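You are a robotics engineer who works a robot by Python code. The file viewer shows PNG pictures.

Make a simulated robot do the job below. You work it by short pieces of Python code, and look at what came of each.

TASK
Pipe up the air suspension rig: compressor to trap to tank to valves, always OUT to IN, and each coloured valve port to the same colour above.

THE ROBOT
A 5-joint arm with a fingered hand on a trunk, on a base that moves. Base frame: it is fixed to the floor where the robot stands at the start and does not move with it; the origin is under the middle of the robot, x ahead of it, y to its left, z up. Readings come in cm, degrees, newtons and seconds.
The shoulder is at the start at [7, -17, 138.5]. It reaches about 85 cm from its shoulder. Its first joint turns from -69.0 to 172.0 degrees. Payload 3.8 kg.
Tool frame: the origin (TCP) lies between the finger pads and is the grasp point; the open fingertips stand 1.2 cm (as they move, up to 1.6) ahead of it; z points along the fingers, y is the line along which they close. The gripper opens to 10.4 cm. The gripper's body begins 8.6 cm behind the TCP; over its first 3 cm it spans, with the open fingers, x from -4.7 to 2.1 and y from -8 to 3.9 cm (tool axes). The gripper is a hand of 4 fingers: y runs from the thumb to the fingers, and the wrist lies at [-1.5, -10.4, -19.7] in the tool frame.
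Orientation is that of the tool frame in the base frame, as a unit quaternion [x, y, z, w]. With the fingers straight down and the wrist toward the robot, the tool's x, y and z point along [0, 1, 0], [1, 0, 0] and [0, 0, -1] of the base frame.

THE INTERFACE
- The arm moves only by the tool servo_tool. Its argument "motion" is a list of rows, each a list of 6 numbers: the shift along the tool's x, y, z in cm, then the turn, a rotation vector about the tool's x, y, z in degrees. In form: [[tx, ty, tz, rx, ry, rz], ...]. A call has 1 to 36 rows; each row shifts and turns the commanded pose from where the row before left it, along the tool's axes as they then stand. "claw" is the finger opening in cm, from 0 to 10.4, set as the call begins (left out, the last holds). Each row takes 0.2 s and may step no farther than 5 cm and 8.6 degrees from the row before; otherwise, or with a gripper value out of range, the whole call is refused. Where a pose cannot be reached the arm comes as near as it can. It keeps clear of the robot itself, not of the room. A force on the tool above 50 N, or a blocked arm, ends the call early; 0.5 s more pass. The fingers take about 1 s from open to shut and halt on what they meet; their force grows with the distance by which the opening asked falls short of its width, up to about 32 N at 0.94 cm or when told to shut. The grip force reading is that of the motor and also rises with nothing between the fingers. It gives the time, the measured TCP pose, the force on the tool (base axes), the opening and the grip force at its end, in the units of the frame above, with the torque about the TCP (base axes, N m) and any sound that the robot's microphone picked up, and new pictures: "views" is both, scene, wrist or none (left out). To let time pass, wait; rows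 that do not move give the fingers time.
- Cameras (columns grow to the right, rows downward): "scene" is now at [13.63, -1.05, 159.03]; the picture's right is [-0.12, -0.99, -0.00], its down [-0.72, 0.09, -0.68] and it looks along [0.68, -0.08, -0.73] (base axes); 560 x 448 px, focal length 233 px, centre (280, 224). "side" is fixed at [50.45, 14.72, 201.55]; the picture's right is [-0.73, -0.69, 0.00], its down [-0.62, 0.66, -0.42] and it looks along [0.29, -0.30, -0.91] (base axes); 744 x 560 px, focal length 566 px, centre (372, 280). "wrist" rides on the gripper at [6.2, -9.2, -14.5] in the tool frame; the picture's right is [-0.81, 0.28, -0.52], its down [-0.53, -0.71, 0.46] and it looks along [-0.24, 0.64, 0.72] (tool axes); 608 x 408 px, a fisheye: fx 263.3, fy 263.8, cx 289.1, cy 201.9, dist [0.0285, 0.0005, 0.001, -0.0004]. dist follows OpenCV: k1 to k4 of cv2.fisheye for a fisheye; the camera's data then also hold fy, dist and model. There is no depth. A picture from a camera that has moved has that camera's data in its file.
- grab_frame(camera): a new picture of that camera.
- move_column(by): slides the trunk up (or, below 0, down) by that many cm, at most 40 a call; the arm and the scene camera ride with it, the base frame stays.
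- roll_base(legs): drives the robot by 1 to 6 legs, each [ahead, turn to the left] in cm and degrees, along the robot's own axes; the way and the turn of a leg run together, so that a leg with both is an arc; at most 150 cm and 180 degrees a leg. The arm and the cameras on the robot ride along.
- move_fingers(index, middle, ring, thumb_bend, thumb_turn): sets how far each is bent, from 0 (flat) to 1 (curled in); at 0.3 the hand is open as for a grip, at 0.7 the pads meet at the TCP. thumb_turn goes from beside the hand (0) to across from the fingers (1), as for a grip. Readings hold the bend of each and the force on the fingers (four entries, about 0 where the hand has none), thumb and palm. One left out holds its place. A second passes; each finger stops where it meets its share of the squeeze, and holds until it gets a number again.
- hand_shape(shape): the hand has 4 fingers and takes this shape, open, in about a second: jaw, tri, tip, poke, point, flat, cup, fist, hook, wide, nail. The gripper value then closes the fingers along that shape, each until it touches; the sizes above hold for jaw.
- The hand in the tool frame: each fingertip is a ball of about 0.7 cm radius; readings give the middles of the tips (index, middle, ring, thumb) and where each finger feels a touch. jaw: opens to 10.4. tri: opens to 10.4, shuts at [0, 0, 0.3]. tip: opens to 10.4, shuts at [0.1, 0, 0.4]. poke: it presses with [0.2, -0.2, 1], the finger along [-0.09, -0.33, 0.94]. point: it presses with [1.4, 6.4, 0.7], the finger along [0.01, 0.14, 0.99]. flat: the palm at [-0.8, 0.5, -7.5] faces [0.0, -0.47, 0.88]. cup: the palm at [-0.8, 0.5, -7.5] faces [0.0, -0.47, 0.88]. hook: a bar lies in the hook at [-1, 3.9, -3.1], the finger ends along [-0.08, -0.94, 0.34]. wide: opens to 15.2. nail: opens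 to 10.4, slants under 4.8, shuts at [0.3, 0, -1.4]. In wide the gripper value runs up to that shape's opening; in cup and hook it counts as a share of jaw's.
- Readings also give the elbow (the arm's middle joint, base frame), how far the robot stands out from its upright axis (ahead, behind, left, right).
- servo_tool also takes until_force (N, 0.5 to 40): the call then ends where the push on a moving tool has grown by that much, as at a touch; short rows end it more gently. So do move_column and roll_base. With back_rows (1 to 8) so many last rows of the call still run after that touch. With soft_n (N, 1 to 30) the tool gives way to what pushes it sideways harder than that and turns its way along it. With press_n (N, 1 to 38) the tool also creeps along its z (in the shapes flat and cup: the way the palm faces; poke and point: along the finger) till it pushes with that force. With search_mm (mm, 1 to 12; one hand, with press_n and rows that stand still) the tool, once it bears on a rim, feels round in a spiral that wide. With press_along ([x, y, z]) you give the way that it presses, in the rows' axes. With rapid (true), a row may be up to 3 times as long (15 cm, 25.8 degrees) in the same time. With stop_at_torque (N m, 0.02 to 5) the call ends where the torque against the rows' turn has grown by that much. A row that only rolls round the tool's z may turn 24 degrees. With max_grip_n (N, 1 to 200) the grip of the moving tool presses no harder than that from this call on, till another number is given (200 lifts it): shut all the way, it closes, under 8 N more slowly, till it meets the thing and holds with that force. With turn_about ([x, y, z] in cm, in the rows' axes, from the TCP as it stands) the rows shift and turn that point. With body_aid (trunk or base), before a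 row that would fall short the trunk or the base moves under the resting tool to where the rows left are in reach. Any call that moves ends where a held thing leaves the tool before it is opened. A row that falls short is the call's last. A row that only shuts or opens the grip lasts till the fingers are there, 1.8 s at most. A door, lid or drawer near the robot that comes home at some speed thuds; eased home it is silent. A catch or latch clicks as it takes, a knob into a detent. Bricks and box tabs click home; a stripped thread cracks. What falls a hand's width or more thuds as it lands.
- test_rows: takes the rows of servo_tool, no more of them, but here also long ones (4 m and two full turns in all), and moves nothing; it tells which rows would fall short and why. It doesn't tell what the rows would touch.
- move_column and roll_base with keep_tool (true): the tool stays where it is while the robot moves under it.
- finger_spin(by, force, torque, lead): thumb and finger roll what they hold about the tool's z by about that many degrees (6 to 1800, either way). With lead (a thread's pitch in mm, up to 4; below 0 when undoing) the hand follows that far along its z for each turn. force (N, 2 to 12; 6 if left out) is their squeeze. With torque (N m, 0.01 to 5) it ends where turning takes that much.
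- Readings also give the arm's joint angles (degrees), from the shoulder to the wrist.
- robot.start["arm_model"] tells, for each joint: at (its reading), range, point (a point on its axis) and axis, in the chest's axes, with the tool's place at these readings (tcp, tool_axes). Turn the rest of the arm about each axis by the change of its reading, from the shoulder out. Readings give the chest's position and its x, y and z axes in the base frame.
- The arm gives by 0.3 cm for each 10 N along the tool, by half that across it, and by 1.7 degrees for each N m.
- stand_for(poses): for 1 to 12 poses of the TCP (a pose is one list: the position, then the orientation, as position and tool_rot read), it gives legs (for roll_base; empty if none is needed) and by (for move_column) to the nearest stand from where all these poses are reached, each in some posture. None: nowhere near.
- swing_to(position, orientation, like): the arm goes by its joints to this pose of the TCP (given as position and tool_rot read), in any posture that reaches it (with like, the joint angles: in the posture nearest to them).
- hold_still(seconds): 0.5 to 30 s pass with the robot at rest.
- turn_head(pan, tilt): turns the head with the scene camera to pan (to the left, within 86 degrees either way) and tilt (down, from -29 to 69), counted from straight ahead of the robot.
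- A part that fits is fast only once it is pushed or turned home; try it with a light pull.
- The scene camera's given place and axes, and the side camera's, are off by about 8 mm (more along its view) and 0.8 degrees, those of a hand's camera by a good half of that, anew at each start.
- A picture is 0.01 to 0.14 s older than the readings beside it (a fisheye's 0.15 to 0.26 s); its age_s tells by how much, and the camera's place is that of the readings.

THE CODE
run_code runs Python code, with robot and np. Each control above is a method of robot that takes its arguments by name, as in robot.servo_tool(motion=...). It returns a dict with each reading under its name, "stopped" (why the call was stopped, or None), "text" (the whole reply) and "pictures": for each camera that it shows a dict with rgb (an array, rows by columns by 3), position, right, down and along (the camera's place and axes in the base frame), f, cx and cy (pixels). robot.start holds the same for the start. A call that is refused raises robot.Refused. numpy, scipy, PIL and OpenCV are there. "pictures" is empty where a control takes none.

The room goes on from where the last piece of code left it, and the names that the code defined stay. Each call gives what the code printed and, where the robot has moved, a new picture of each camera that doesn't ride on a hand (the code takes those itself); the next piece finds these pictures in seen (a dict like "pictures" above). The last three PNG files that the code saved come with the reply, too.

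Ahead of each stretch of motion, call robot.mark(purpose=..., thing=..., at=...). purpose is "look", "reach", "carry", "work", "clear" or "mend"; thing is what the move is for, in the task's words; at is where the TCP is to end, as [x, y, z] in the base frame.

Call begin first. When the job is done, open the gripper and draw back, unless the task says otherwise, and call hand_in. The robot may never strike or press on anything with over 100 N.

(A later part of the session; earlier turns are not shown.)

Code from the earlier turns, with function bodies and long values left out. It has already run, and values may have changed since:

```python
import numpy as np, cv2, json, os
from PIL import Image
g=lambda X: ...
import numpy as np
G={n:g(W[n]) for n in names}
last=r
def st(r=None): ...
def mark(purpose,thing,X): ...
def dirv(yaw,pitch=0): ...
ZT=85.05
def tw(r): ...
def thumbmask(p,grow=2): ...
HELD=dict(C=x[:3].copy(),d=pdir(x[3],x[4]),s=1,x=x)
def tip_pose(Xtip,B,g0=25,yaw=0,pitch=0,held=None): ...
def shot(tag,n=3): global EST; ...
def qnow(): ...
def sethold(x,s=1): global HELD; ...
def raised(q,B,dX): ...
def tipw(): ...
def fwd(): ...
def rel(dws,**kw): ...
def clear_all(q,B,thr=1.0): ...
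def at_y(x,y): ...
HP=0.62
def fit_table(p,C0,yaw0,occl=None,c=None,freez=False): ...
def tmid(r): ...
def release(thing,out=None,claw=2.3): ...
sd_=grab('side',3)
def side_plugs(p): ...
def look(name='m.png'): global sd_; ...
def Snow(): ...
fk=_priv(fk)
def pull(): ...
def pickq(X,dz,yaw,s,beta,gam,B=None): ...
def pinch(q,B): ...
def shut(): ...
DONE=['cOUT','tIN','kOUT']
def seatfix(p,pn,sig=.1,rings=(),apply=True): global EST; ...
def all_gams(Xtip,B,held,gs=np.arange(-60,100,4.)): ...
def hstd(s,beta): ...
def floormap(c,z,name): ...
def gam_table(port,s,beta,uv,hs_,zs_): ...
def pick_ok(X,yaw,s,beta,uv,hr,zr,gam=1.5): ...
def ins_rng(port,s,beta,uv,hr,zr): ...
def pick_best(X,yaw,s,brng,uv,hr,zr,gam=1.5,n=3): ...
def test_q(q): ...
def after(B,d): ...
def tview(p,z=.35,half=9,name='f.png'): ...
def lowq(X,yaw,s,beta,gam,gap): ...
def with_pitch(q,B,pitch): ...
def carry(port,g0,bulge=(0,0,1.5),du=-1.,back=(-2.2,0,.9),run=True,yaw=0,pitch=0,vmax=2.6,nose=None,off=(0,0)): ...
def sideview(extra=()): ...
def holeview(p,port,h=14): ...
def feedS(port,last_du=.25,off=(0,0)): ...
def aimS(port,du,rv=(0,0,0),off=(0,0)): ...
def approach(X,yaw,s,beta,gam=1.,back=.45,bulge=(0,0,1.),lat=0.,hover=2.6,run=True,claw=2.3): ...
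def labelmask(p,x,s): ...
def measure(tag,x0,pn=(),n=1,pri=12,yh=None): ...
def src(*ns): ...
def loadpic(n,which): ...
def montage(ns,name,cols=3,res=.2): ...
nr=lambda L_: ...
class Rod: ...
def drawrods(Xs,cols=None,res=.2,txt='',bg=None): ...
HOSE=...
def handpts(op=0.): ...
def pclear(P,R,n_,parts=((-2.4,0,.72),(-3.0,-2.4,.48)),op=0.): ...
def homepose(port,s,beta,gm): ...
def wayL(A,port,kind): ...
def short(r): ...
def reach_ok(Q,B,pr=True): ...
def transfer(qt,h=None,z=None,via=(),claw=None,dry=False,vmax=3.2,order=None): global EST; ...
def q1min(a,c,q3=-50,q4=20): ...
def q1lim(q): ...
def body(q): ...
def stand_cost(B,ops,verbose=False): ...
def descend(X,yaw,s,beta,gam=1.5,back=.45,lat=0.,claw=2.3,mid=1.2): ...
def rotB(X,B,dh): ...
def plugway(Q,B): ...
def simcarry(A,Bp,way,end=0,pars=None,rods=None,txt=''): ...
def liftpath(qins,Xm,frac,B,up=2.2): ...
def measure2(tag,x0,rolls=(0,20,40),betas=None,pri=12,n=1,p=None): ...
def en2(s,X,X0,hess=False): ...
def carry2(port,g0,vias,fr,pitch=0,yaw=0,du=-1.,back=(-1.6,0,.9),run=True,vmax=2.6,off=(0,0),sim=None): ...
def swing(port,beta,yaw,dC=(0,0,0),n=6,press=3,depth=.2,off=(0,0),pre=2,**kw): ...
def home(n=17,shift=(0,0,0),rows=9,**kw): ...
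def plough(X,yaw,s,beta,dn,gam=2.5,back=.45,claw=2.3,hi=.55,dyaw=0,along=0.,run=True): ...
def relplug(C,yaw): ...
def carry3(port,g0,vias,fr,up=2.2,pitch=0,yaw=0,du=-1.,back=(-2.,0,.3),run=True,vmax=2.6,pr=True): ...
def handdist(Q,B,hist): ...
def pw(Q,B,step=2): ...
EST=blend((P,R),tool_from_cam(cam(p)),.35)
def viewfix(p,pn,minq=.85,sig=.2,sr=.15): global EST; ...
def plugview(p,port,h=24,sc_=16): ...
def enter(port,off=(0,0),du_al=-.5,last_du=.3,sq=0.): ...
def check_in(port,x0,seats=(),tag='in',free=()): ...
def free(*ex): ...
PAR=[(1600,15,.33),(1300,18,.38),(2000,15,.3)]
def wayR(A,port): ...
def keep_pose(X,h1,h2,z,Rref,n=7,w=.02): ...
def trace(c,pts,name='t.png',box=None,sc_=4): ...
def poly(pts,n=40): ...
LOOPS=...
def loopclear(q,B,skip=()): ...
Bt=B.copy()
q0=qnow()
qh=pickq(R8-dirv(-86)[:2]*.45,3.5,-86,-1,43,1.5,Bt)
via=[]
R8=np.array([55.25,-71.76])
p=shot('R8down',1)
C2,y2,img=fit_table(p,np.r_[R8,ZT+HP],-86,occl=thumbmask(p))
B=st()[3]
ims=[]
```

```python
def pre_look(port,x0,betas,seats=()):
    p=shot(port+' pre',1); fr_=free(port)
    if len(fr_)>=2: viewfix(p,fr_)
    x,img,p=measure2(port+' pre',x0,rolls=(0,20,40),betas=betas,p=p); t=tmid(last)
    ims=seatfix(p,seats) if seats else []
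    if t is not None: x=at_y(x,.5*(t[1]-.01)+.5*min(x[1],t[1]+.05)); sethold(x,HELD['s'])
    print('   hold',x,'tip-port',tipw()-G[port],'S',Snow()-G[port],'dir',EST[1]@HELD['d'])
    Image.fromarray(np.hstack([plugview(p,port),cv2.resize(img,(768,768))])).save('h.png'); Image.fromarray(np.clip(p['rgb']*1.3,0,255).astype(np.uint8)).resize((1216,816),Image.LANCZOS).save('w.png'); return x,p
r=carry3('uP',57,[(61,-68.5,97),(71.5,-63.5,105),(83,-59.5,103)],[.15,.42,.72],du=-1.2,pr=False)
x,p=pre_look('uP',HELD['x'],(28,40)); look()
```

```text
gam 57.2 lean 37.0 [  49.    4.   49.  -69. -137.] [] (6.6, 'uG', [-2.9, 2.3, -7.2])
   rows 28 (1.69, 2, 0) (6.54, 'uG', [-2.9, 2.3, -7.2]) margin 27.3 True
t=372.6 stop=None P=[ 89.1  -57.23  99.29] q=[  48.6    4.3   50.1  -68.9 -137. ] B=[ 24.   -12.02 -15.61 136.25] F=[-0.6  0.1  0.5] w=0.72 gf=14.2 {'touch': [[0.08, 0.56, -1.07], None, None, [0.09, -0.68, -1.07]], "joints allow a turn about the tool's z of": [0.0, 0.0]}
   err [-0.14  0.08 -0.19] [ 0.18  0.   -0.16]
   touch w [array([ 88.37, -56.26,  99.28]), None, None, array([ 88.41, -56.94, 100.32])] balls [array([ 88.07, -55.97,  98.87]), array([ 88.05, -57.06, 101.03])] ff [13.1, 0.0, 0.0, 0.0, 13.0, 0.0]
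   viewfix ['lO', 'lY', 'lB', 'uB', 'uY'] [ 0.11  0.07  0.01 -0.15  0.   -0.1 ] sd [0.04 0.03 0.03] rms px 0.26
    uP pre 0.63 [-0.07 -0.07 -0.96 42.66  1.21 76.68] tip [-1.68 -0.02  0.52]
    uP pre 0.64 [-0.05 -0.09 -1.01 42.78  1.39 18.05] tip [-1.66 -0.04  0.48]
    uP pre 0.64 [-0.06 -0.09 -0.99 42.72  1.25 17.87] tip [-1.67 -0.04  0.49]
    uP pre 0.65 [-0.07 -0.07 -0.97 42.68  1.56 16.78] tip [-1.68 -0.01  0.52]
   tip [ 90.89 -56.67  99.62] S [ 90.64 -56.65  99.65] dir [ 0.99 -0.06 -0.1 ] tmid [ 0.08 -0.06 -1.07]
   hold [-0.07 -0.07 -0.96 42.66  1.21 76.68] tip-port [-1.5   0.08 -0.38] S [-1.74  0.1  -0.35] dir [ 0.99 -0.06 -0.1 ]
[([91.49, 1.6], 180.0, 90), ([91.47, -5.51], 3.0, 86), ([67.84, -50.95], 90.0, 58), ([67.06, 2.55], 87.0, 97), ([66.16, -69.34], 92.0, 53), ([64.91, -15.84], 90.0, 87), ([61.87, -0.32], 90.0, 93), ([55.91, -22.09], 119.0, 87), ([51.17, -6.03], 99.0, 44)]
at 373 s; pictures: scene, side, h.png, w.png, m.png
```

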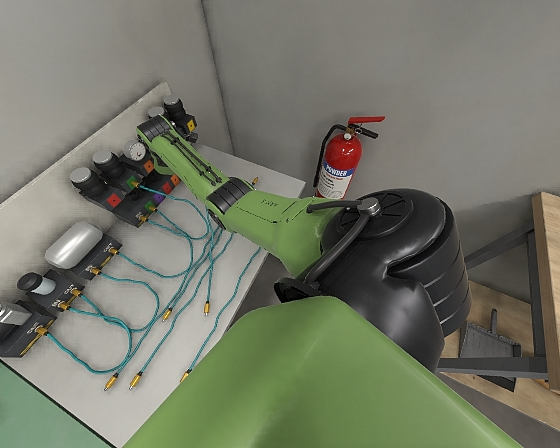

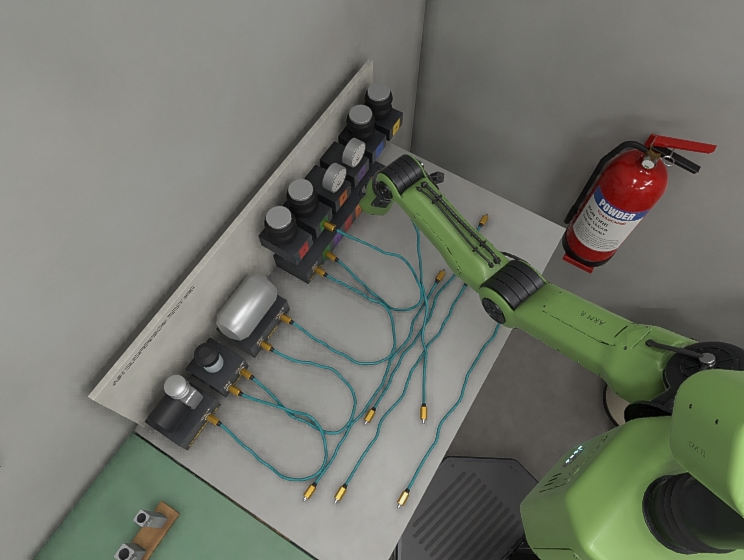

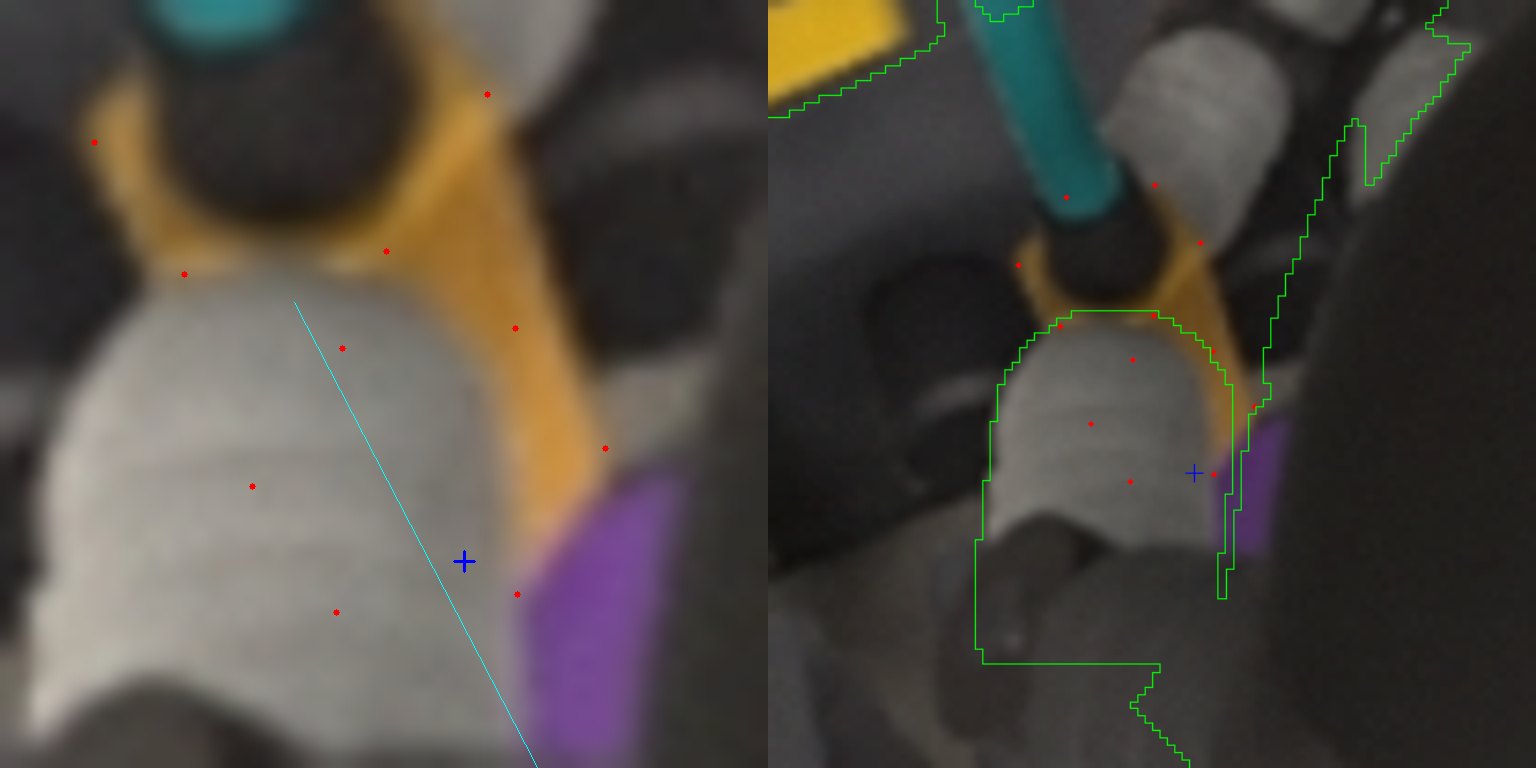

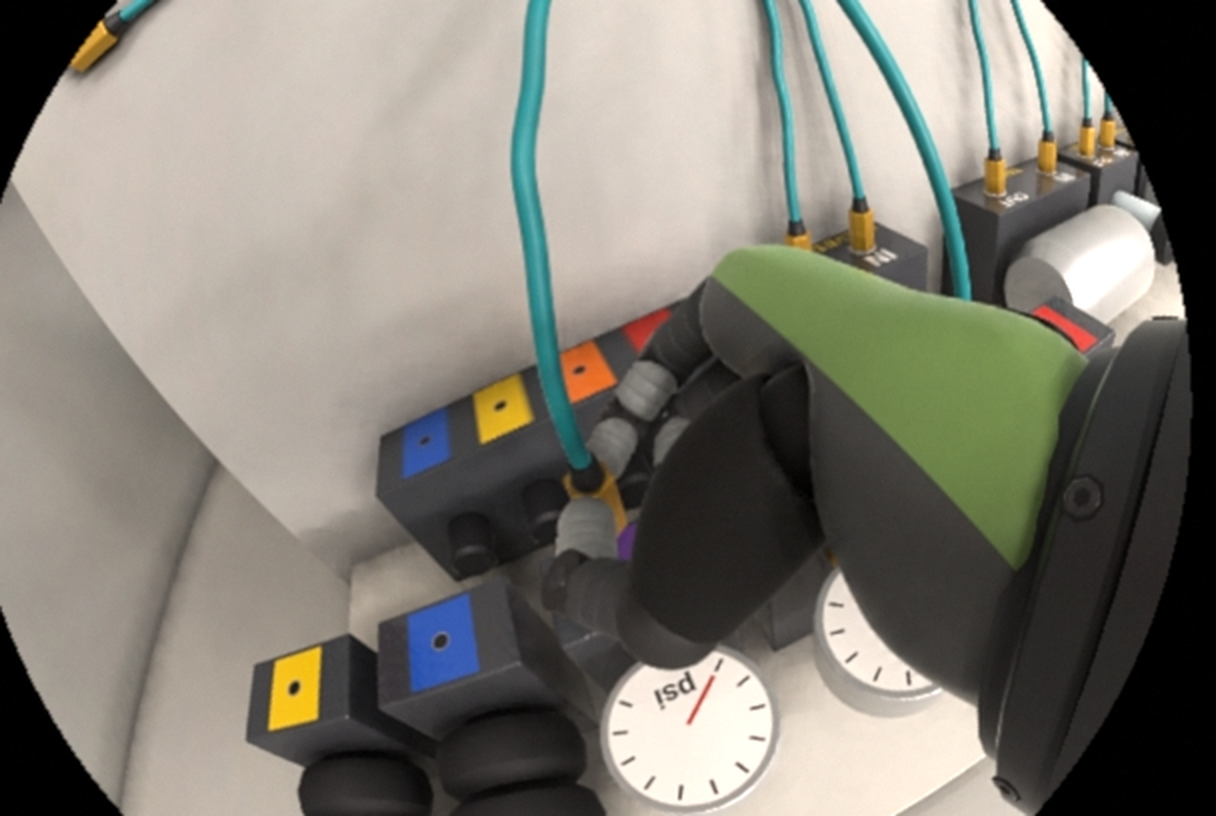

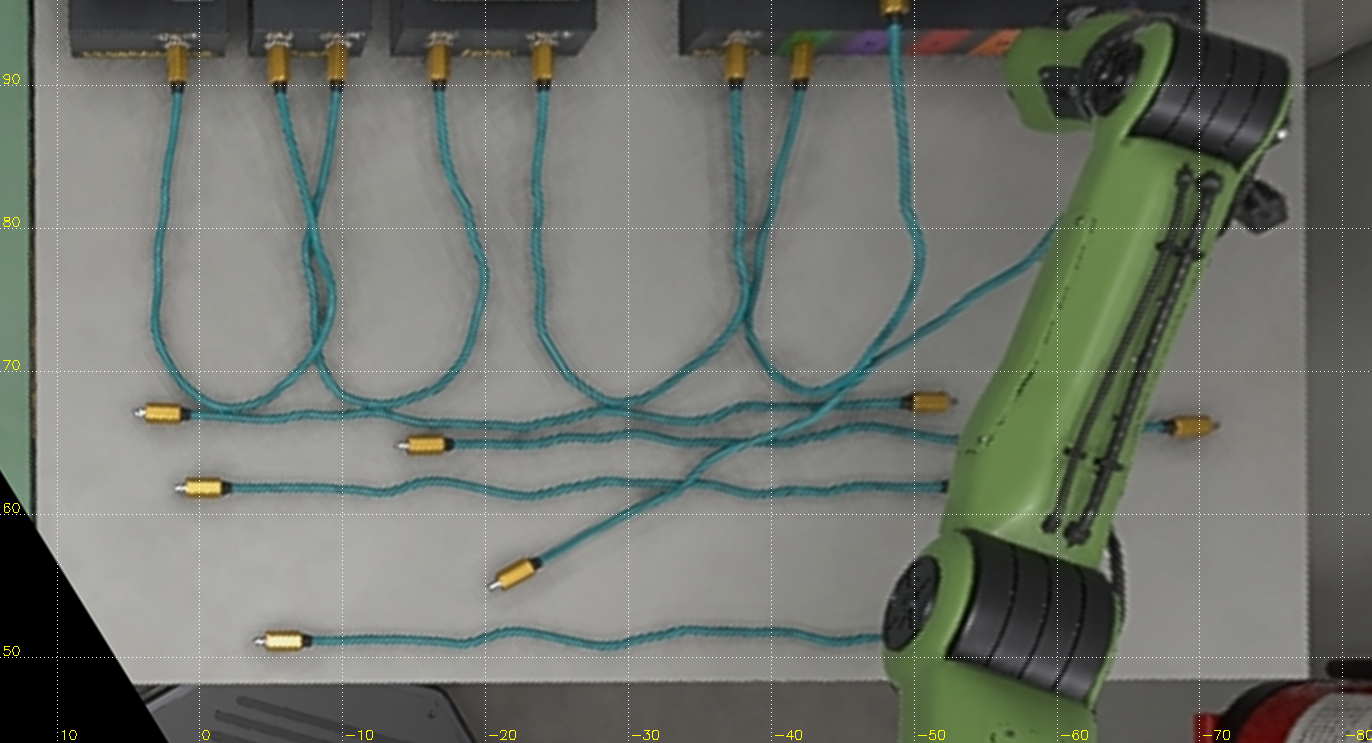

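```python
sethold(np.r_[x[:5],17],-1)
mark('work','plug into the purple port above',EST[0]+[2.5,0,.3])
r=enter('uP',sq=.95,last_du=.45)
x=check_in('uP',HELD['x'],free=free('uP'))
```

```text
clear [(7, 11, 0.06), (8, 11, 0.62)] (6.33, 'uG', [-2.9, 2.3, -7.2]) dir [ 1.   -0.01 -0.01] [  49.    4.   47.  -60. -140.] body 20.6
t=374.6 stop=stopped in row 8: the force on the tool changed by as much as was asked; the commanded pose now lies on the row's line, as far along as the tool got P=[ 90.87 -57.51  99.62] q=[  47.8    4.2   49.2  -61.  -140. ] B=[ 23.99 -12.   -15.6  136.26] F=[0.6 0.9 0.7] w=0.71 gf=22.8 {'touch': [[0.19, 0.63, -1.07], None, None, [0.19, -0.71, -1.12]], "joints allow a turn about the tool's z of": [0.0, 0.0], 'stopped in row 8': "the force on the tool changed by as much as was asked; the commanded pose now lies on the row's line, as far along as the tool got"}
   err [-0.51 -0.14  0.04] [-0.36  0.06 -0.09]
   touch w [array([ 90.02, -56.62,  99.38]), None, None, array([ 89.96, -57.24, 100.57])] balls [array([ 89.58, -56.37,  99.04]), array([ 89.6 , -57.31, 101.14])] ff [18.0, 0.1, 0.1, 0.1, 18.2, 0.0]
   S-port [-0.17 -0.14  0.03]
   viewfix ['lR', 'lO', 'lY', 'lB', 'uB', 'uY'] [ 0.12  0.12 -0.   -0.18  0.02 -0.05] sd [0.03 0.02 0.02] rms px 0.23
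    in 1.31 [-0.02 -0.05 -0.95 42.98  0.47 15.65] tip [-1.62 -0.03  0.54]
   tip [ 92.57 -56.82  99.99] S [ 92.32 -56.81  99.99] dir [ 1.   -0.02  0.  ] tmid [ 0.19 -0.04 -1.1 ]
   hold [-0.01 -0.06 -0.97 42.98  0.47 15.65] tip-port [ 0.17 -0.07  0.  ] S [-0.08 -0.06  0.  ] dir [ 1.   -0.02  0.  ]
at 375 s; pictures: scene, side, h.png
```

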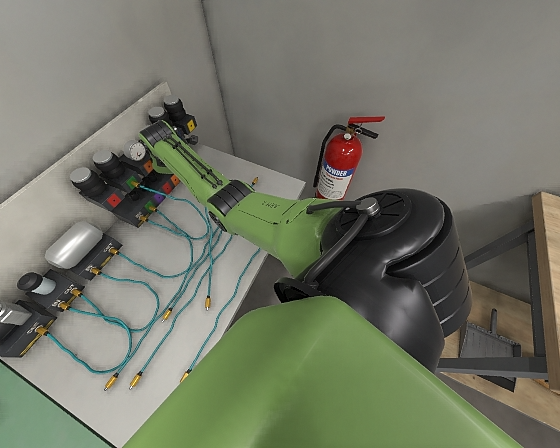

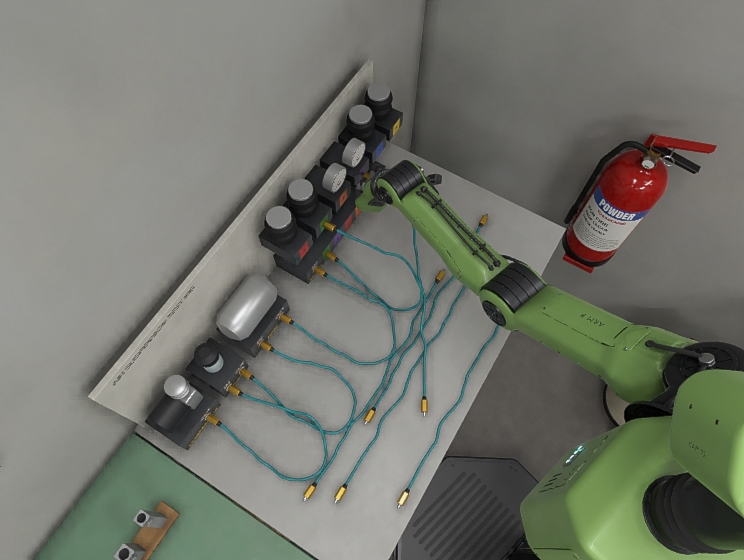

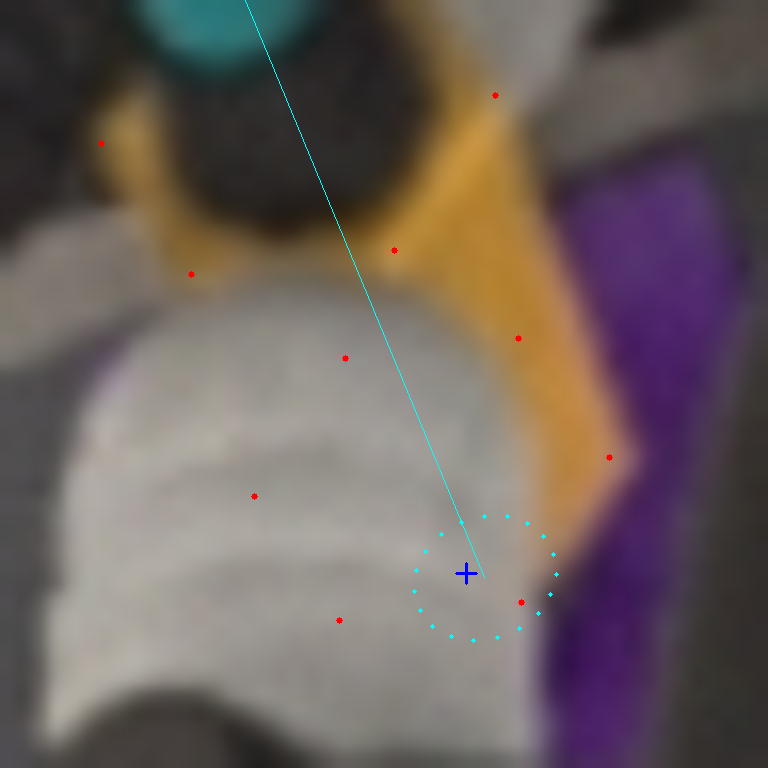

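```python
r=rel([[0,.015,0]]*2+[[0,0,0]]*2,press_n=4,press_along=fwd()); tw(r)
x=check_in('uP',HELD['x'],free=free('uP'))
```

```text
t=375.9 stop=None P=[ 90.98 -57.46  99.57] q=[  48.1    4.    48.6  -60.9 -140. ] B=[ 23.97 -12.04 -15.61 136.25] F=[-3.6 -0.2 -2.2] w=0.67 gf=32.1 {'mean force': [-2.33, 0.41, -1.8], 'touch': [[0.1, 0.64, -1.0], None, None, [0.14, -0.7, -1.01]], "joints allow a turn about the tool's z of": [0.0, 0.0]}
   touch w [array([ 90.24, -56.55,  99.34]), None, None, array([ 90.19, -57.23, 100.49])] balls [array([ 89.75, -56.3 ,  99.11]), array([ 89.72, -57.26, 101.1 ])] ff [28.1, 0.1, 0.0, 0.0, 26.1, 0.1]
   viewfix ['lR', 'lO', 'lY', 'lB', 'uB', 'uY'] [ 0.13  0.16 -0.05 -0.18  0.01 -0.13] sd [0.03 0.02 0.02] rms px 0.29
    in 1.39 [-0.01 -0.07 -0.98 44.74 -0.07 21.08] tip [-1.56 -0.07  0.56]
   tip [ 92.66 -56.79  99.94] S [ 92.41 -56.78  99.94] dir [ 1.   -0.05 -0.01] tmid [ 0.12 -0.03 -1.  ]
   hold [-0.01 -0.06 -0.98 44.74 -0.07 21.08] tip-port [ 0.28 -0.04 -0.06] S [ 0.03 -0.03 -0.06] dir [ 1.   -0.05 -0.01]
at 376 s; pictures: scene, side, h.png
```

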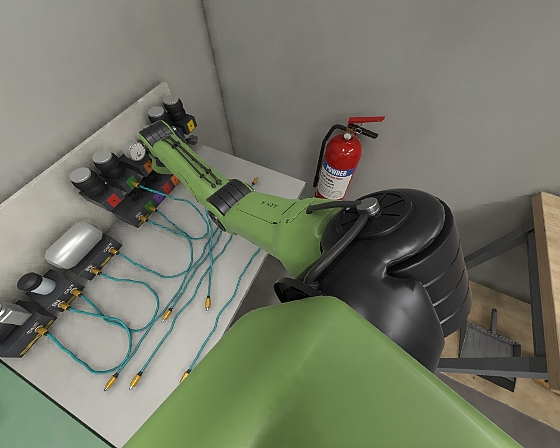

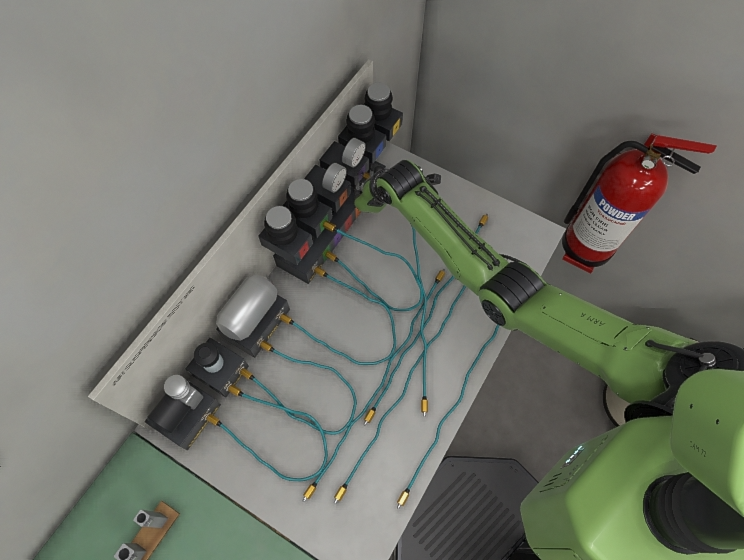

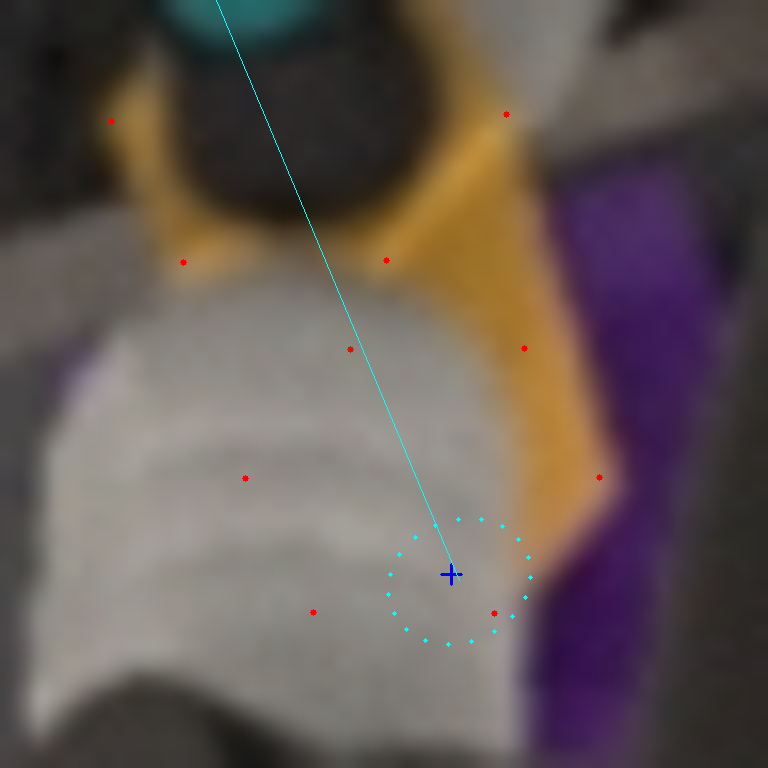

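```python
def seat(port,shift=(0,0,0),n=17):
    u0=st()[0][0]; r=rel([np.array(shift)/2]*2+[[0,0,0]]*2,press_n=8.5,press_along=fwd(),max_grip_n=200); tw(r); du=st()[0][0]-u0; print('   sank',round(du,2),r.get('heard'))
    if r.get('heard')!='snap':
        if du<.17: return r
        F=g(r['force']); r=home(n,(0,np.clip(F[1]*.015,-.08,.08),np.clip(F[2]*.015,-.08,.08)),8)
    if r.get('heard')=='snap':
        t0=last.get('touch'); r=pull(); tw(r); r['snapped']=True
    return r
r=seat('uP',(0,0,-.04))
```

```text
t=376.9 stop=None P=[ 91.2  -57.46  99.44] q=[  48.8    3.9   47.1  -60.2 -140. ] B=[ 23.91 -12.02 -15.61 136.25] F=[-5.9  1.1 -1.6] w=0.67 gf=31.9 {'mean force': [-5.57, 0.25, -1.83], 'touch': [[0.12, 0.58, -0.99], None, None, [0.2, -0.71, -1.03]], "joints allow a turn about the tool's z of": [0.0, 0.0]}
   touch w [array([ 90.46, -56.6 ,  99.25]), None, None, array([ 90.36, -57.26, 100.36])] balls [array([ 89.97, -56.3 ,  98.98]), array([ 89.83, -57.33, 100.86])] ff [28.7, 0.0, 0.0, 0.0, 26.4, 0.0]
   sank 0.22 None
t=378.7 stop=None P=[ 91.74 -57.44  99.47] q=[  51.3    3.7   41.9  -57.7 -139.9] B=[ 23.6  -11.93 -15.63 136.21] F=[-17.    2.2  -0.1] w=0.69 gf=32.0 {'mean force': [-12.03, -1.33, -1.16], 'touch': [[0.09, 0.51, -1.01], None, [-3.54, 1.7, -3.12], [0.23, -0.85, -0.97]], "joints allow a turn about the tool's z of": [0.0, 0.0], 'heard': 'snap'}
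   touch w [array([ 91.  , -56.58,  99.36]), None, array([ 92.3 , -52.54, 100.35]), array([ 90.91, -57.37, 100.48])] balls [array([ 90.51, -56.28,  99.01]), array([ 90.33, -57.42, 100.94])] ff [31.0, 0.0, 0.8, 0.0, 31.3, 0.1]
t=380.3 stop=None P=[ 91.44 -57.5   99.66] q=[  48.6    3.9   47.7  -60.  -140. ] B=[ 24.11 -12.14 -15.6  136.21] F=[ 5.5  0.8 -2.1] w=0.44 gf=32.2 {'mean force': [1.82, -0.42, -1.77], 'touch': [[0.12, 0.64, -0.99], None, None, [-0.04, -0.74, -1.03]], "joints allow a turn about the tool's z of": [0.0, 0.0]}
   pull: moved -0.3 F [ 1.7 -0.8 -1.8]
   touch w [array([ 90.7 , -56.61,  99.41]), None, None, array([ 90.76, -57.17, 100.68])] balls [array([ 90.4 , -56.36,  99.15]), array([ 90.29, -57.24, 101.16])] ff [26.6, 0.0, 0.0, 0.1, 25.0, 0.0]
at 380 s; pictures: scene, side
```

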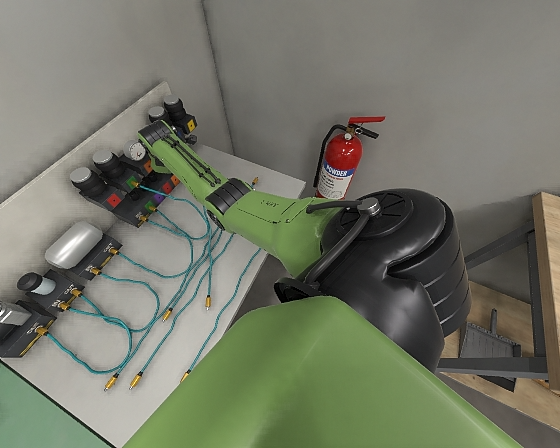

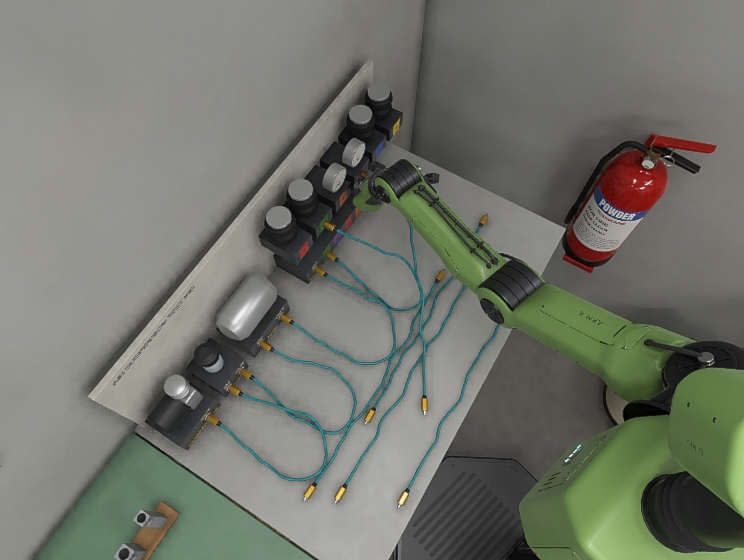

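```python
DONE.append('uP')
r=release('plug in the purple port above',out=[-4.2,3.6,4.4],claw=2.1); tw(r); assert not short(r)
p=shot('after uP',2); viewfix(p,free()); ims=seatfix(p,['uP'],apply=False); Image.fromarray(np.hstack(ims)).save('h.png'); look()
Image.fromarray(np.clip(p['rgb']*1.3,0,255).astype(np.uint8)).resize((1216,816),Image.LANCZOS).save('w.png')
pl=side_plugs(sd_); L8=[a for a in pl if abs(a[0][0]-56)<3 and abs(a[0][1]+24)<5][0]; print(L8)
```

```text
t=382.4 stop=None P=[ 91.43 -57.54  99.71] q=[  49.1    3.9   46.8  -59.8 -140. ] B=[ 23.99 -12.03 -15.61 136.16] F=[ 0.   0.  -0.1] w=2.05 gf=0.0 {'mean force': [0.71, 0.35, -1.02], "joints allow a turn about the tool's z of": [0.0, 0.0]}
rows 8 minclear (0.36, 7, 11) at 0 margin 25.5
 tcp [[91.1, -57.2, 99.8], [90.4, -56.6, 100.1], [89.5, -56.0, 100.7], [88.8, -55.4, 101.4], [88.2, -54.8, 102.3], [87.7, -54.3, 103.2], [87.4, -54.0, 103.8], [87.3, -53.9, 104.1]] [ 87.26 -53.88 104.05]
t=384.5 stop=None P=[ 87.02 -53.76 103.98] q=[  39.1    2.5   75.3  -78.5 -139.2] B=[ 23.99 -12.03 -15.61 136.15] F=[-0.1  0.4 -1.2] w=2.04 gf=0.1 {"joints allow a turn about the tool's z of": [0.0, 0.0]}
   err [-0.23  0.12 -0.07] [ 0.06  0.38 -0.22]
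   touch w [] balls [array([ 85.95, -52.19, 102.81]), array([ 85.82, -53.83, 105.99])] ff [0.1, 0.0, 0.0, 0.1, 0.1, 0.1]
   viewfix ['lP', 'lR', 'lO', 'lB', 'uB', 'uY'] [ 0.06  0.16  0.01 -0.13  0.04 -0.  ] sd [0.04 0.04 0.03] rms px 0.19
   seat uP [-0.08  0.09 -0.12] roll 23 cost 2.24
   seatfix [ 0.06 -0.06  0.09]
[([91.46, -5.51], 1.0, 89), ([67.83, -50.97], 89.0, 59), ([67.06, 2.55], 87.0, 97), ([66.16, -69.34], 92.0, 53), ([64.91, -15.84], 90.0, 87), ([61.86, -0.31], 91.0, 93), ([56.63, -23.73], 120.0, 86), ([51.72, -59.97], 96.0, 32), ([51.17, -6.03], 99.0, 44)]
([56.63, -23.73], 120.0, 86)
at 384 s; pictures: scene, side, h.png, m.png, w.png
```

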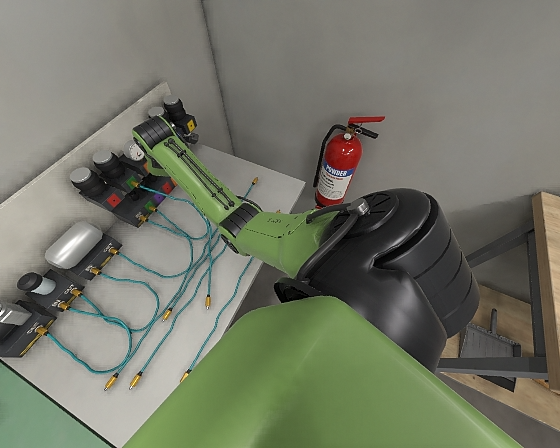

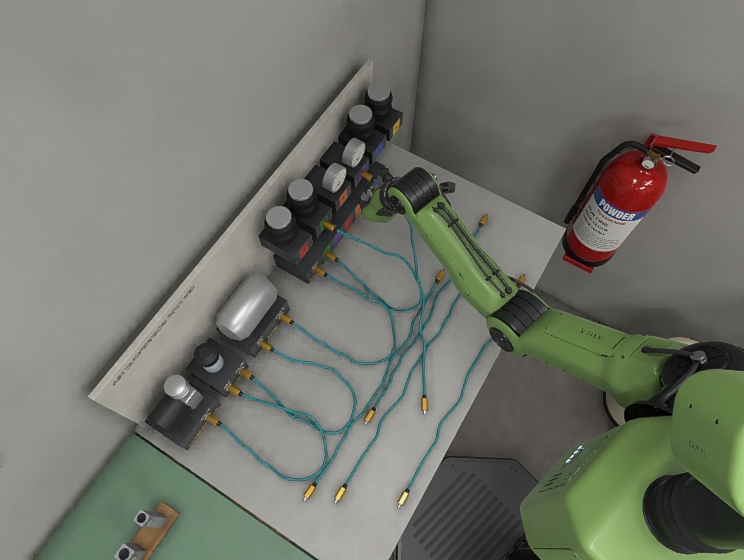

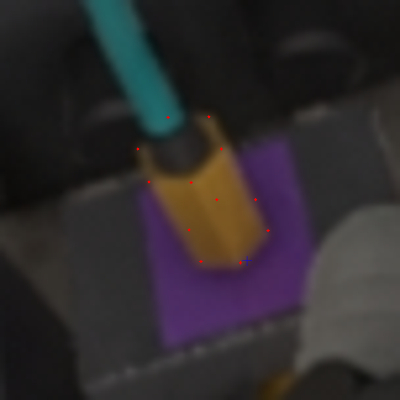

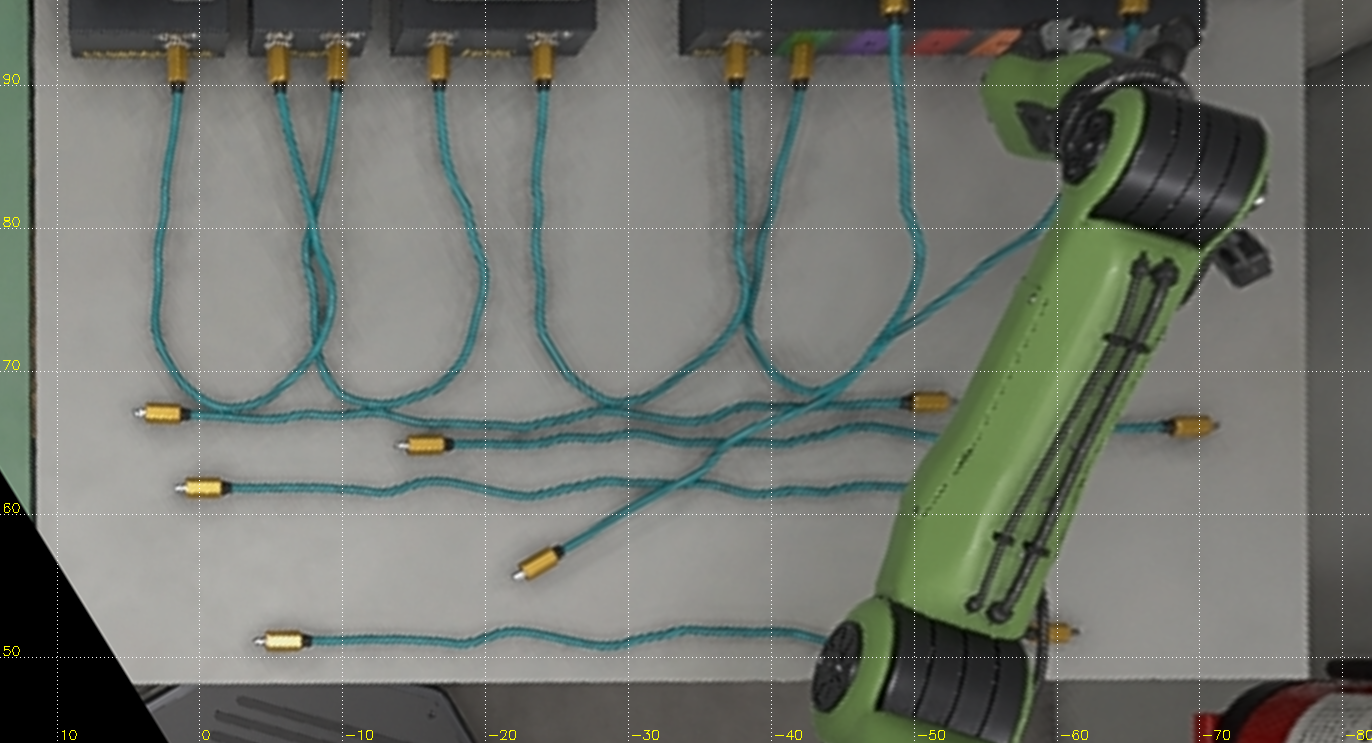

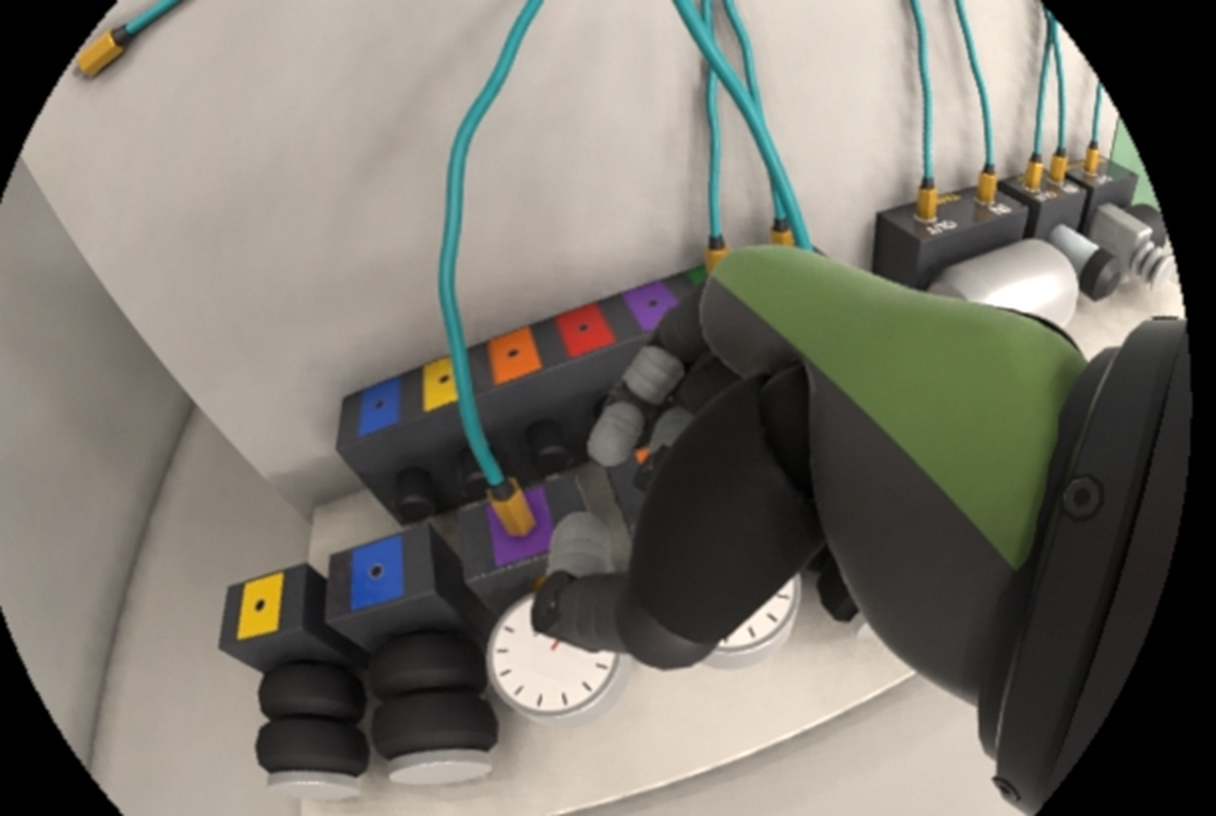

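```python
L8=np.array([56.63,-23.73]); HELD['s']=1
for z_ in (136,142,148):
    for be in (20,26):
        print(z_,be,[(h_,round(stand_cost((24,-12,h_,z_),[('pick',L8,120,1,be)]),1)) for h_ in range(36,68,4)])
for z_ in (130,136,142):
    for h_ in (-10,-4,2,8):
        B2=np.array([24,-12,h_,z_]); o=tip_pose(G['lP']+[.9,0,0],B2,25,held=hstd(1,25))
        print(z_,h_,o and (round(o['gam'],1),o['q'].round(0),loopclear(o['q'],B2),round(pclear(o['P'],o['R'],'uG'),1),[a for a in clear_all(o['q'],B2,1.) if a[0]>=17]))
```

```text
136 20 [(36, np.float64(2.7)), (40, np.float64(15.3)), (44, np.float64(51.0)), (48, np.float64(93.2)), (52, np.float64(134.7)), (56, np.float64(173.5)), (60, np.float64(208.6)), (64, np.float64(239.8))]
136 26 [(36, np.float64(5.1)), (40, np.float64(9.2)), (44, np.float64(32.4)), (48, np.float64(63.2)), (52, np.float64(95.7)), (56, np.float64(127.3)), (60, np.float64(156.8)), (64, np.float64(183.7))]
142 20 [(36, np.float64(26.3)), (40, np.float64(8.9)), (44, np.float64(0.8)), (48, np.float64(4.1)), (52, np.float64(16.9)), (56, np.float64(35.9)), (60, np.float64(58.0)), (64, np.float64(81.4))]
142 26 [(36, np.float64(39.6)), (40, np.float64(16.9)), (44, np.float64(3.7)), (48, np.float64(1.4)), (52, np.float64(8.0)), (56, np.float64(20.7)), (60, np.float64(36.9)), (64, np.float64(55.0))]
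148 20 [(36, np.float64(43.0)), (40, np.float64(25.8)), (44, np.float64(12.2)), (48, np.float64(3.4)), (52, np.float64(0.0)), (56, np.float64(2.0)), (60, np.float64(8.5)), (64, np.float64(18.8))]
148 26 [(36, np.float64(63.9)), (40, np.float64(41.5)), (44, np.float64(23.2)), (48, np.float64(10.0)), (52, np.float64(2.3)), (56, np.float64(0.0)), (60, np.float64(2.4)), (64, np.float64(8.5))]
130 -10 (30.3, array([ 47.,   6.,  44., -70.,  90.]), (-0.3, 'G', 15, [83.0, -43.0, 99.0]), np.float64(3.4), [(17, 13, 0.13)])
130 -4 (26.4, array([ 41.,  12.,  54., -74.,  93.]), (-1.1, 'G', 15, [83.0, -43.0, 99.0]), np.float64(2.9), [(17, 13, 0.7)])
130 2 (21.9, array([ 35.,  18.,  62., -76.,  97.]), (-1.9, 'G', 15, [83.0, -43.0, 99.0]), np.float64(2.4), [])
130 8 (17.1, array([ 29.,  24.,  68., -78., 101.]), (-2.6, 'G', 15, [83.0, -43.0, 99.0]), np.float64(2.0), [])
136 -10 None
136 -4 (27.4, array([ 44.,  11.,  37., -59.,  93.]), (-0.9, 'G', 15, [83.0, -43.0, 99.0]), np.float64(3.0), [(17, 13, 0.52)])
136 2 (23.3, array([ 37.,  17.,  48., -64.,  97.]), (-1.7, 'G', 15, [83.0, -43.0, 99.0]), np.float64(2.5), [])
136 8 (19.0, array([ 30.,  23.,  55., -66., 102.]), (-2.4, 'G', 15, [83.0, -43.0, 99.0]), np.float64(2.2), [])
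142 -10 None
142 -4 None
142 2 None
142 8 (21.4, array([ 36.,  21.,  33., -50., 101.]), (-2.0, 'G', 15, [83.0, -43.0, 99.0]), np.float64(2.4), [])
at 384 s; pictures: none, as the robot has not moved
```

```python
for z_ in (130,133,136):
    for be in (22,27):
        print(z_,be,[(h_,float(round(stand_cost((24,-12,h_,z_),[('pick',L8,120,1,be)]),1))) for h_ in range(22,44,2)])
for h_,z_ in ((36,136.15),(38,136.15),(32,133)): stand_cost((24,-12,h_,z_),[('pick',L8,120,1,25)],True)
```

```text
130 22 [(22, 107.7), (24, 63.6), (26, 22.6), (28, 3.4), (30, 28.6), (32, 96.0), (34, 173.0), (36, 260.0), (38, 351.9), (40, 443.1), (42, 526.8)]
130 27 [(22, 105.7), (24, 58.1), (26, 19.4), (28, 3.9), (30, 19.0), (32, 44.8), (34, 72.7), (36, 101.0), (38, 129.2), (40, 156.9), (42, 184.0)]
133 22 [(22, 116.1), (24, 93.8), (26, 66.4), (28, 38.1), (30, 14.9), (32, 3.6), (34, 9.3), (36, 29.6), (38, 55.5), (40, 292.3), (42, 412.3)]
133 27 [(22, 135.1), (24, 104.2), (26, 71.2), (28, 40.4), (30, 16.8), (32, 4.9), (34, 6.8), (36, 19.5), (38, 37.5), (40, 57.8), (42, 78.9)]
136 22 [(22, 118.1), (24, 102.1), (26, 83.6), (28, 63.3), (30, 42.8), (32, 24.2), (34, 10.3), (36, 3.4), (38, 4.5), (40, 13.0), (42, 27.0)]
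136 27 [(22, 144.6), (24, 123.0), (26, 99.0), (28, 74.3), (30, 50.6), (32, 29.9), (34, 14.4), (36, 5.6), (38, 3.9), (40, 8.3), (42, 17.5)]
  pick [ 56.6 -23.7] True [-5.  -0.4 -1. ] [-60.  49. 115.  -9.  71.] 17.1 body 42.3
  pick [ 56.6 -23.7] True [-0.1 -0.  -0. ] [-62.  52. 113.  -4.  72.] 17.3 body 44.8
  pick [ 56.6 -23.7] True [-3.5 -0.3 -0.4] [-61.  57. 121. -12.  75.] 16.8 body 50.3
at 384 s; pictures: none, as the robot has not moved
```

```python
B=st()[3]; q0=qnow()
for h_,z_ in ((38,B[3]),(41,139)):
    Bt=B.copy(); Bt[2:]=h_,z_
    for dz in (0,2.5,4): pickq(L8-dirv(120)[:2]*.45,dz,120,1,25,1.5,Bt)
LOOPS['P']=poly([[89.4,-56.7,100],[84,-55.8,98.3],[79,-53,93],[74,-48.5,88],[68,-42,86],[62,-33,85.9],[57.5,-25,85.6]])
Bt=B.copy(); Bt[2]=38; qh=pickq(L8-dirv(120)[:2]*.45,3.,120,1,25,1.5,Bt); print(pinch(qh,B),fk(qh,B)[2],fk(qh,Bt)[2])
```

```text
pickq [ 56.9 -24.1] 0 True [0.7 0.  0.2] [-62.  53. 112.  -3.  73.]
   pickq [ 56.9 -24.1] 2.5 True [11.8  0.4  4.9] [-66.  65. 111.   8.  77.]
   pickq [ 56.9 -24.1] 4 True [17.5  0.2  9.8] [-67.  70. 109.  17.  80.]
   pickq [ 56.9 -24.1] 0 True [-2.4 -0.2 -0.6] [-60.  45. 107.  -2.  70.]
   pickq [ 56.9 -24.1] 2.5 True [5.9 0.3 1.9] [-64.  54. 109.   4.  73.]
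   pickq [ 56.9 -24.1] 4 True [11.8  0.5  4.8] [-66.  60. 108.  10.  76.]
   pickq [ 56.9 -24.1] 3.0 True [13.9  0.4  6.5] [-66.  67. 110.  11.  78.]
[ 33.76 -45.66  88.9 ] [  7.14 -57.34 128.01] [ 50.46 -52.48 128.01]
at 384 s; pictures: none, as the robot has not moved
```

```python
d8=dirv(120)[:2]
for h_,z_ in ((38,B[3]),(39,B[3])):
    Bt=B.copy(); Bt[2:]=h_,z_
    for bk,dz in ((.45,0),(1.2,1.2),(2,1.2),(3,3),(5,3),(7,4),(9,6)): pickq(L8-d8*bk,dz,120,1,25,1.5,Bt)
    for dX,dz in (((1.5,0),1.2),((3,0),3),((5,0),4),((0,2),2),((0,4),4)): pickq(L8-d8*.45+dX,dz,120,1,25,1.5,Bt)
```

```text
pickq [ 56.9 -24.1] 0 True [0.7 0.  0.2] [-62.  53. 112.  -3.  73.]
   pickq [ 57.2 -24.8] 1.2 True [7.3 0.4 2.6] [-64.  60. 110.   4.  76.]
   pickq [ 57.6 -25.5] 1.2 True [8.6 0.4 3.3] [-64.  62. 108.   8.  77.]
   pickq [ 58.1 -26.3] 3 True [16.2  0.2  9.2] [-66.  70. 104.  21.  81.]
   pickq [ 59.1 -28.1] 3 True [17.1  0.1 10.4] [-66.  71.  99.  27.  82.]
   pickq [ 60.1 -29.8] 4 True [41.9  4.2  3.9] [-74.  90.  98.  30.  73.]
   pickq [ 61.1 -31.5] 6 False [42.5  2.6  6.4] [-73.  90.  95.  36.  74.]
   pickq [ 58.4 -24.1] 1.2 True [5.1 0.3 1.5] [-63.  60. 111.   1.  77.]
   pickq [ 59.9 -24.1] 3 True [12.4  0.4  5.6] [-64.  69. 108.  11.  82.]
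   pickq [ 61.9 -24.1] 4 True [14.8  0.3  7.7] [-63.  73. 105.  16.  86.]
   pickq [ 56.9 -22.1] 2 True [3.5 0.3 0.8] [-63.  57. 117.  -6.  75.]
   pickq [ 56.9 -20.1] 4 True [6.3 0.5 0.9] [-63.  61. 122. -10.  77.]
   pickq [ 56.9 -24.1] 0 True [3.  0.2 0.9] [-63.  54. 111.  -0.  73.]
   pickq [ 57.2 -24.8] 1.2 True [9.4 0.4 3.6] [-65.  61. 109.   7.  76.]
   pickq [ 57.6 -25.5] 1.2 True [10.5  0.4  4.4] [-65.  62. 107.  10.  77.]
   pickq [ 58.1 -26.3] 3 True [17.5  0.2 10.2] [-67.  69. 102.  23.  81.]
   pickq [ 59.1 -28.1] 3 True [18.2  0.1 11.3] [-67.  70.  98.  29.  82.]
   pickq [ 60.1 -29.8] 4 True [43.8  4.1  4.5] [-74.  90.  97.  31.  72.]
   pickq [ 61.1 -31.5] 6 False [44.2  2.6  6.9] [-74.  90.  94.  37.  73.]
   pickq [ 58.4 -24.1] 1.2 True [7.5 0.4 2.5] [-63.  61. 110.   4.  77.]
   pickq [ 59.9 -24.1] 3 True [14.3  0.4  6.9] [-64.  69. 106.  14.  82.]
   pickq [ 61.9 -24.1] 4 True [16.5  0.3  9. ] [-63.  73. 103.  19.  86.]
   pickq [ 56.9 -22.1] 2 True [6.4 0.4 1.7] [-64.  58. 116.  -3.  75.]
   pickq [ 56.9 -20.1] 4 True [10.1  0.7  2.3] [-64.  64. 120.  -5.  78.]
at 384 s; pictures: none, as the robot has not moved
```

```python
for h_,z_ in ((37.3,B[3]),(47,143)):
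    Bt=B.copy(); Bt[2:]=h_,z_
    for bk,dz in ((.45,0),(.2,.6),(-.4,1.3),(-2,3),(-4,5),(.45,1.3),(.45,3)): pickq(L8-d8*bk,dz,120,1,25,1.5,Bt)
```

```text
pickq [ 56.9 -24.1] 0 True [-1.  -0.1 -0.2] [-61.  52. 113.  -5.  73.]
   pickq [ 56.7 -23.9] 0.6 True [0.9 0.1 0.2] [-62.  54. 114.  -4.  73.]
   pickq [ 56.4 -23.4] 1.3 True [2.6 0.2 0.6] [-63.  56. 115.  -4.  74.]
   pickq [ 55.6 -22. ] 3 True [6.8 0.5 1.6] [-64.  60. 119.  -5.  74.]
   pickq [ 54.6 -20.3] 5 True [11.6  0.8  2.6] [-66.  64. 123.  -6.  75.]
   pickq [ 56.9 -24.1] 1.3 True [4.6 0.3 1.3] [-63.  58. 113.  -0.  75.]
   pickq [ 56.9 -24.1] 3 True [12.6  0.4  5.5] [-66.  66. 111.   8.  78.]
   pickq [ 56.9 -24.1] 0 True [-1.9 -0.1 -0.6] [-58.  38.  96.   6.  67.]
   pickq [ 56.7 -23.9] 0.6 True [-0.9 -0.1 -0.3] [-59.  39.  97.   5.  67.]
   pickq [ 56.4 -23.4] 1.3 True [0.1 0.  0. ] [-59.  39.  99.   5.  68.]
   pickq [ 55.6 -22. ] 3 True [2.4 0.1 0.7] [-61.  41. 104.   2.  68.]
   pickq [ 54.6 -20.3] 5 True [4.9 0.3 1.4] [-63.  43. 110.  -1.  68.]
   pickq [ 56.9 -24.1] 1.3 True [0.7 0.  0.2] [-60.  41.  98.   6.  68.]
   pickq [ 56.9 -24.1] 3 True [4.9 0.3 1.6] [-62.  45. 100.   9.  70.]
at 384 s; pictures: none, as the robot has not moved
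```

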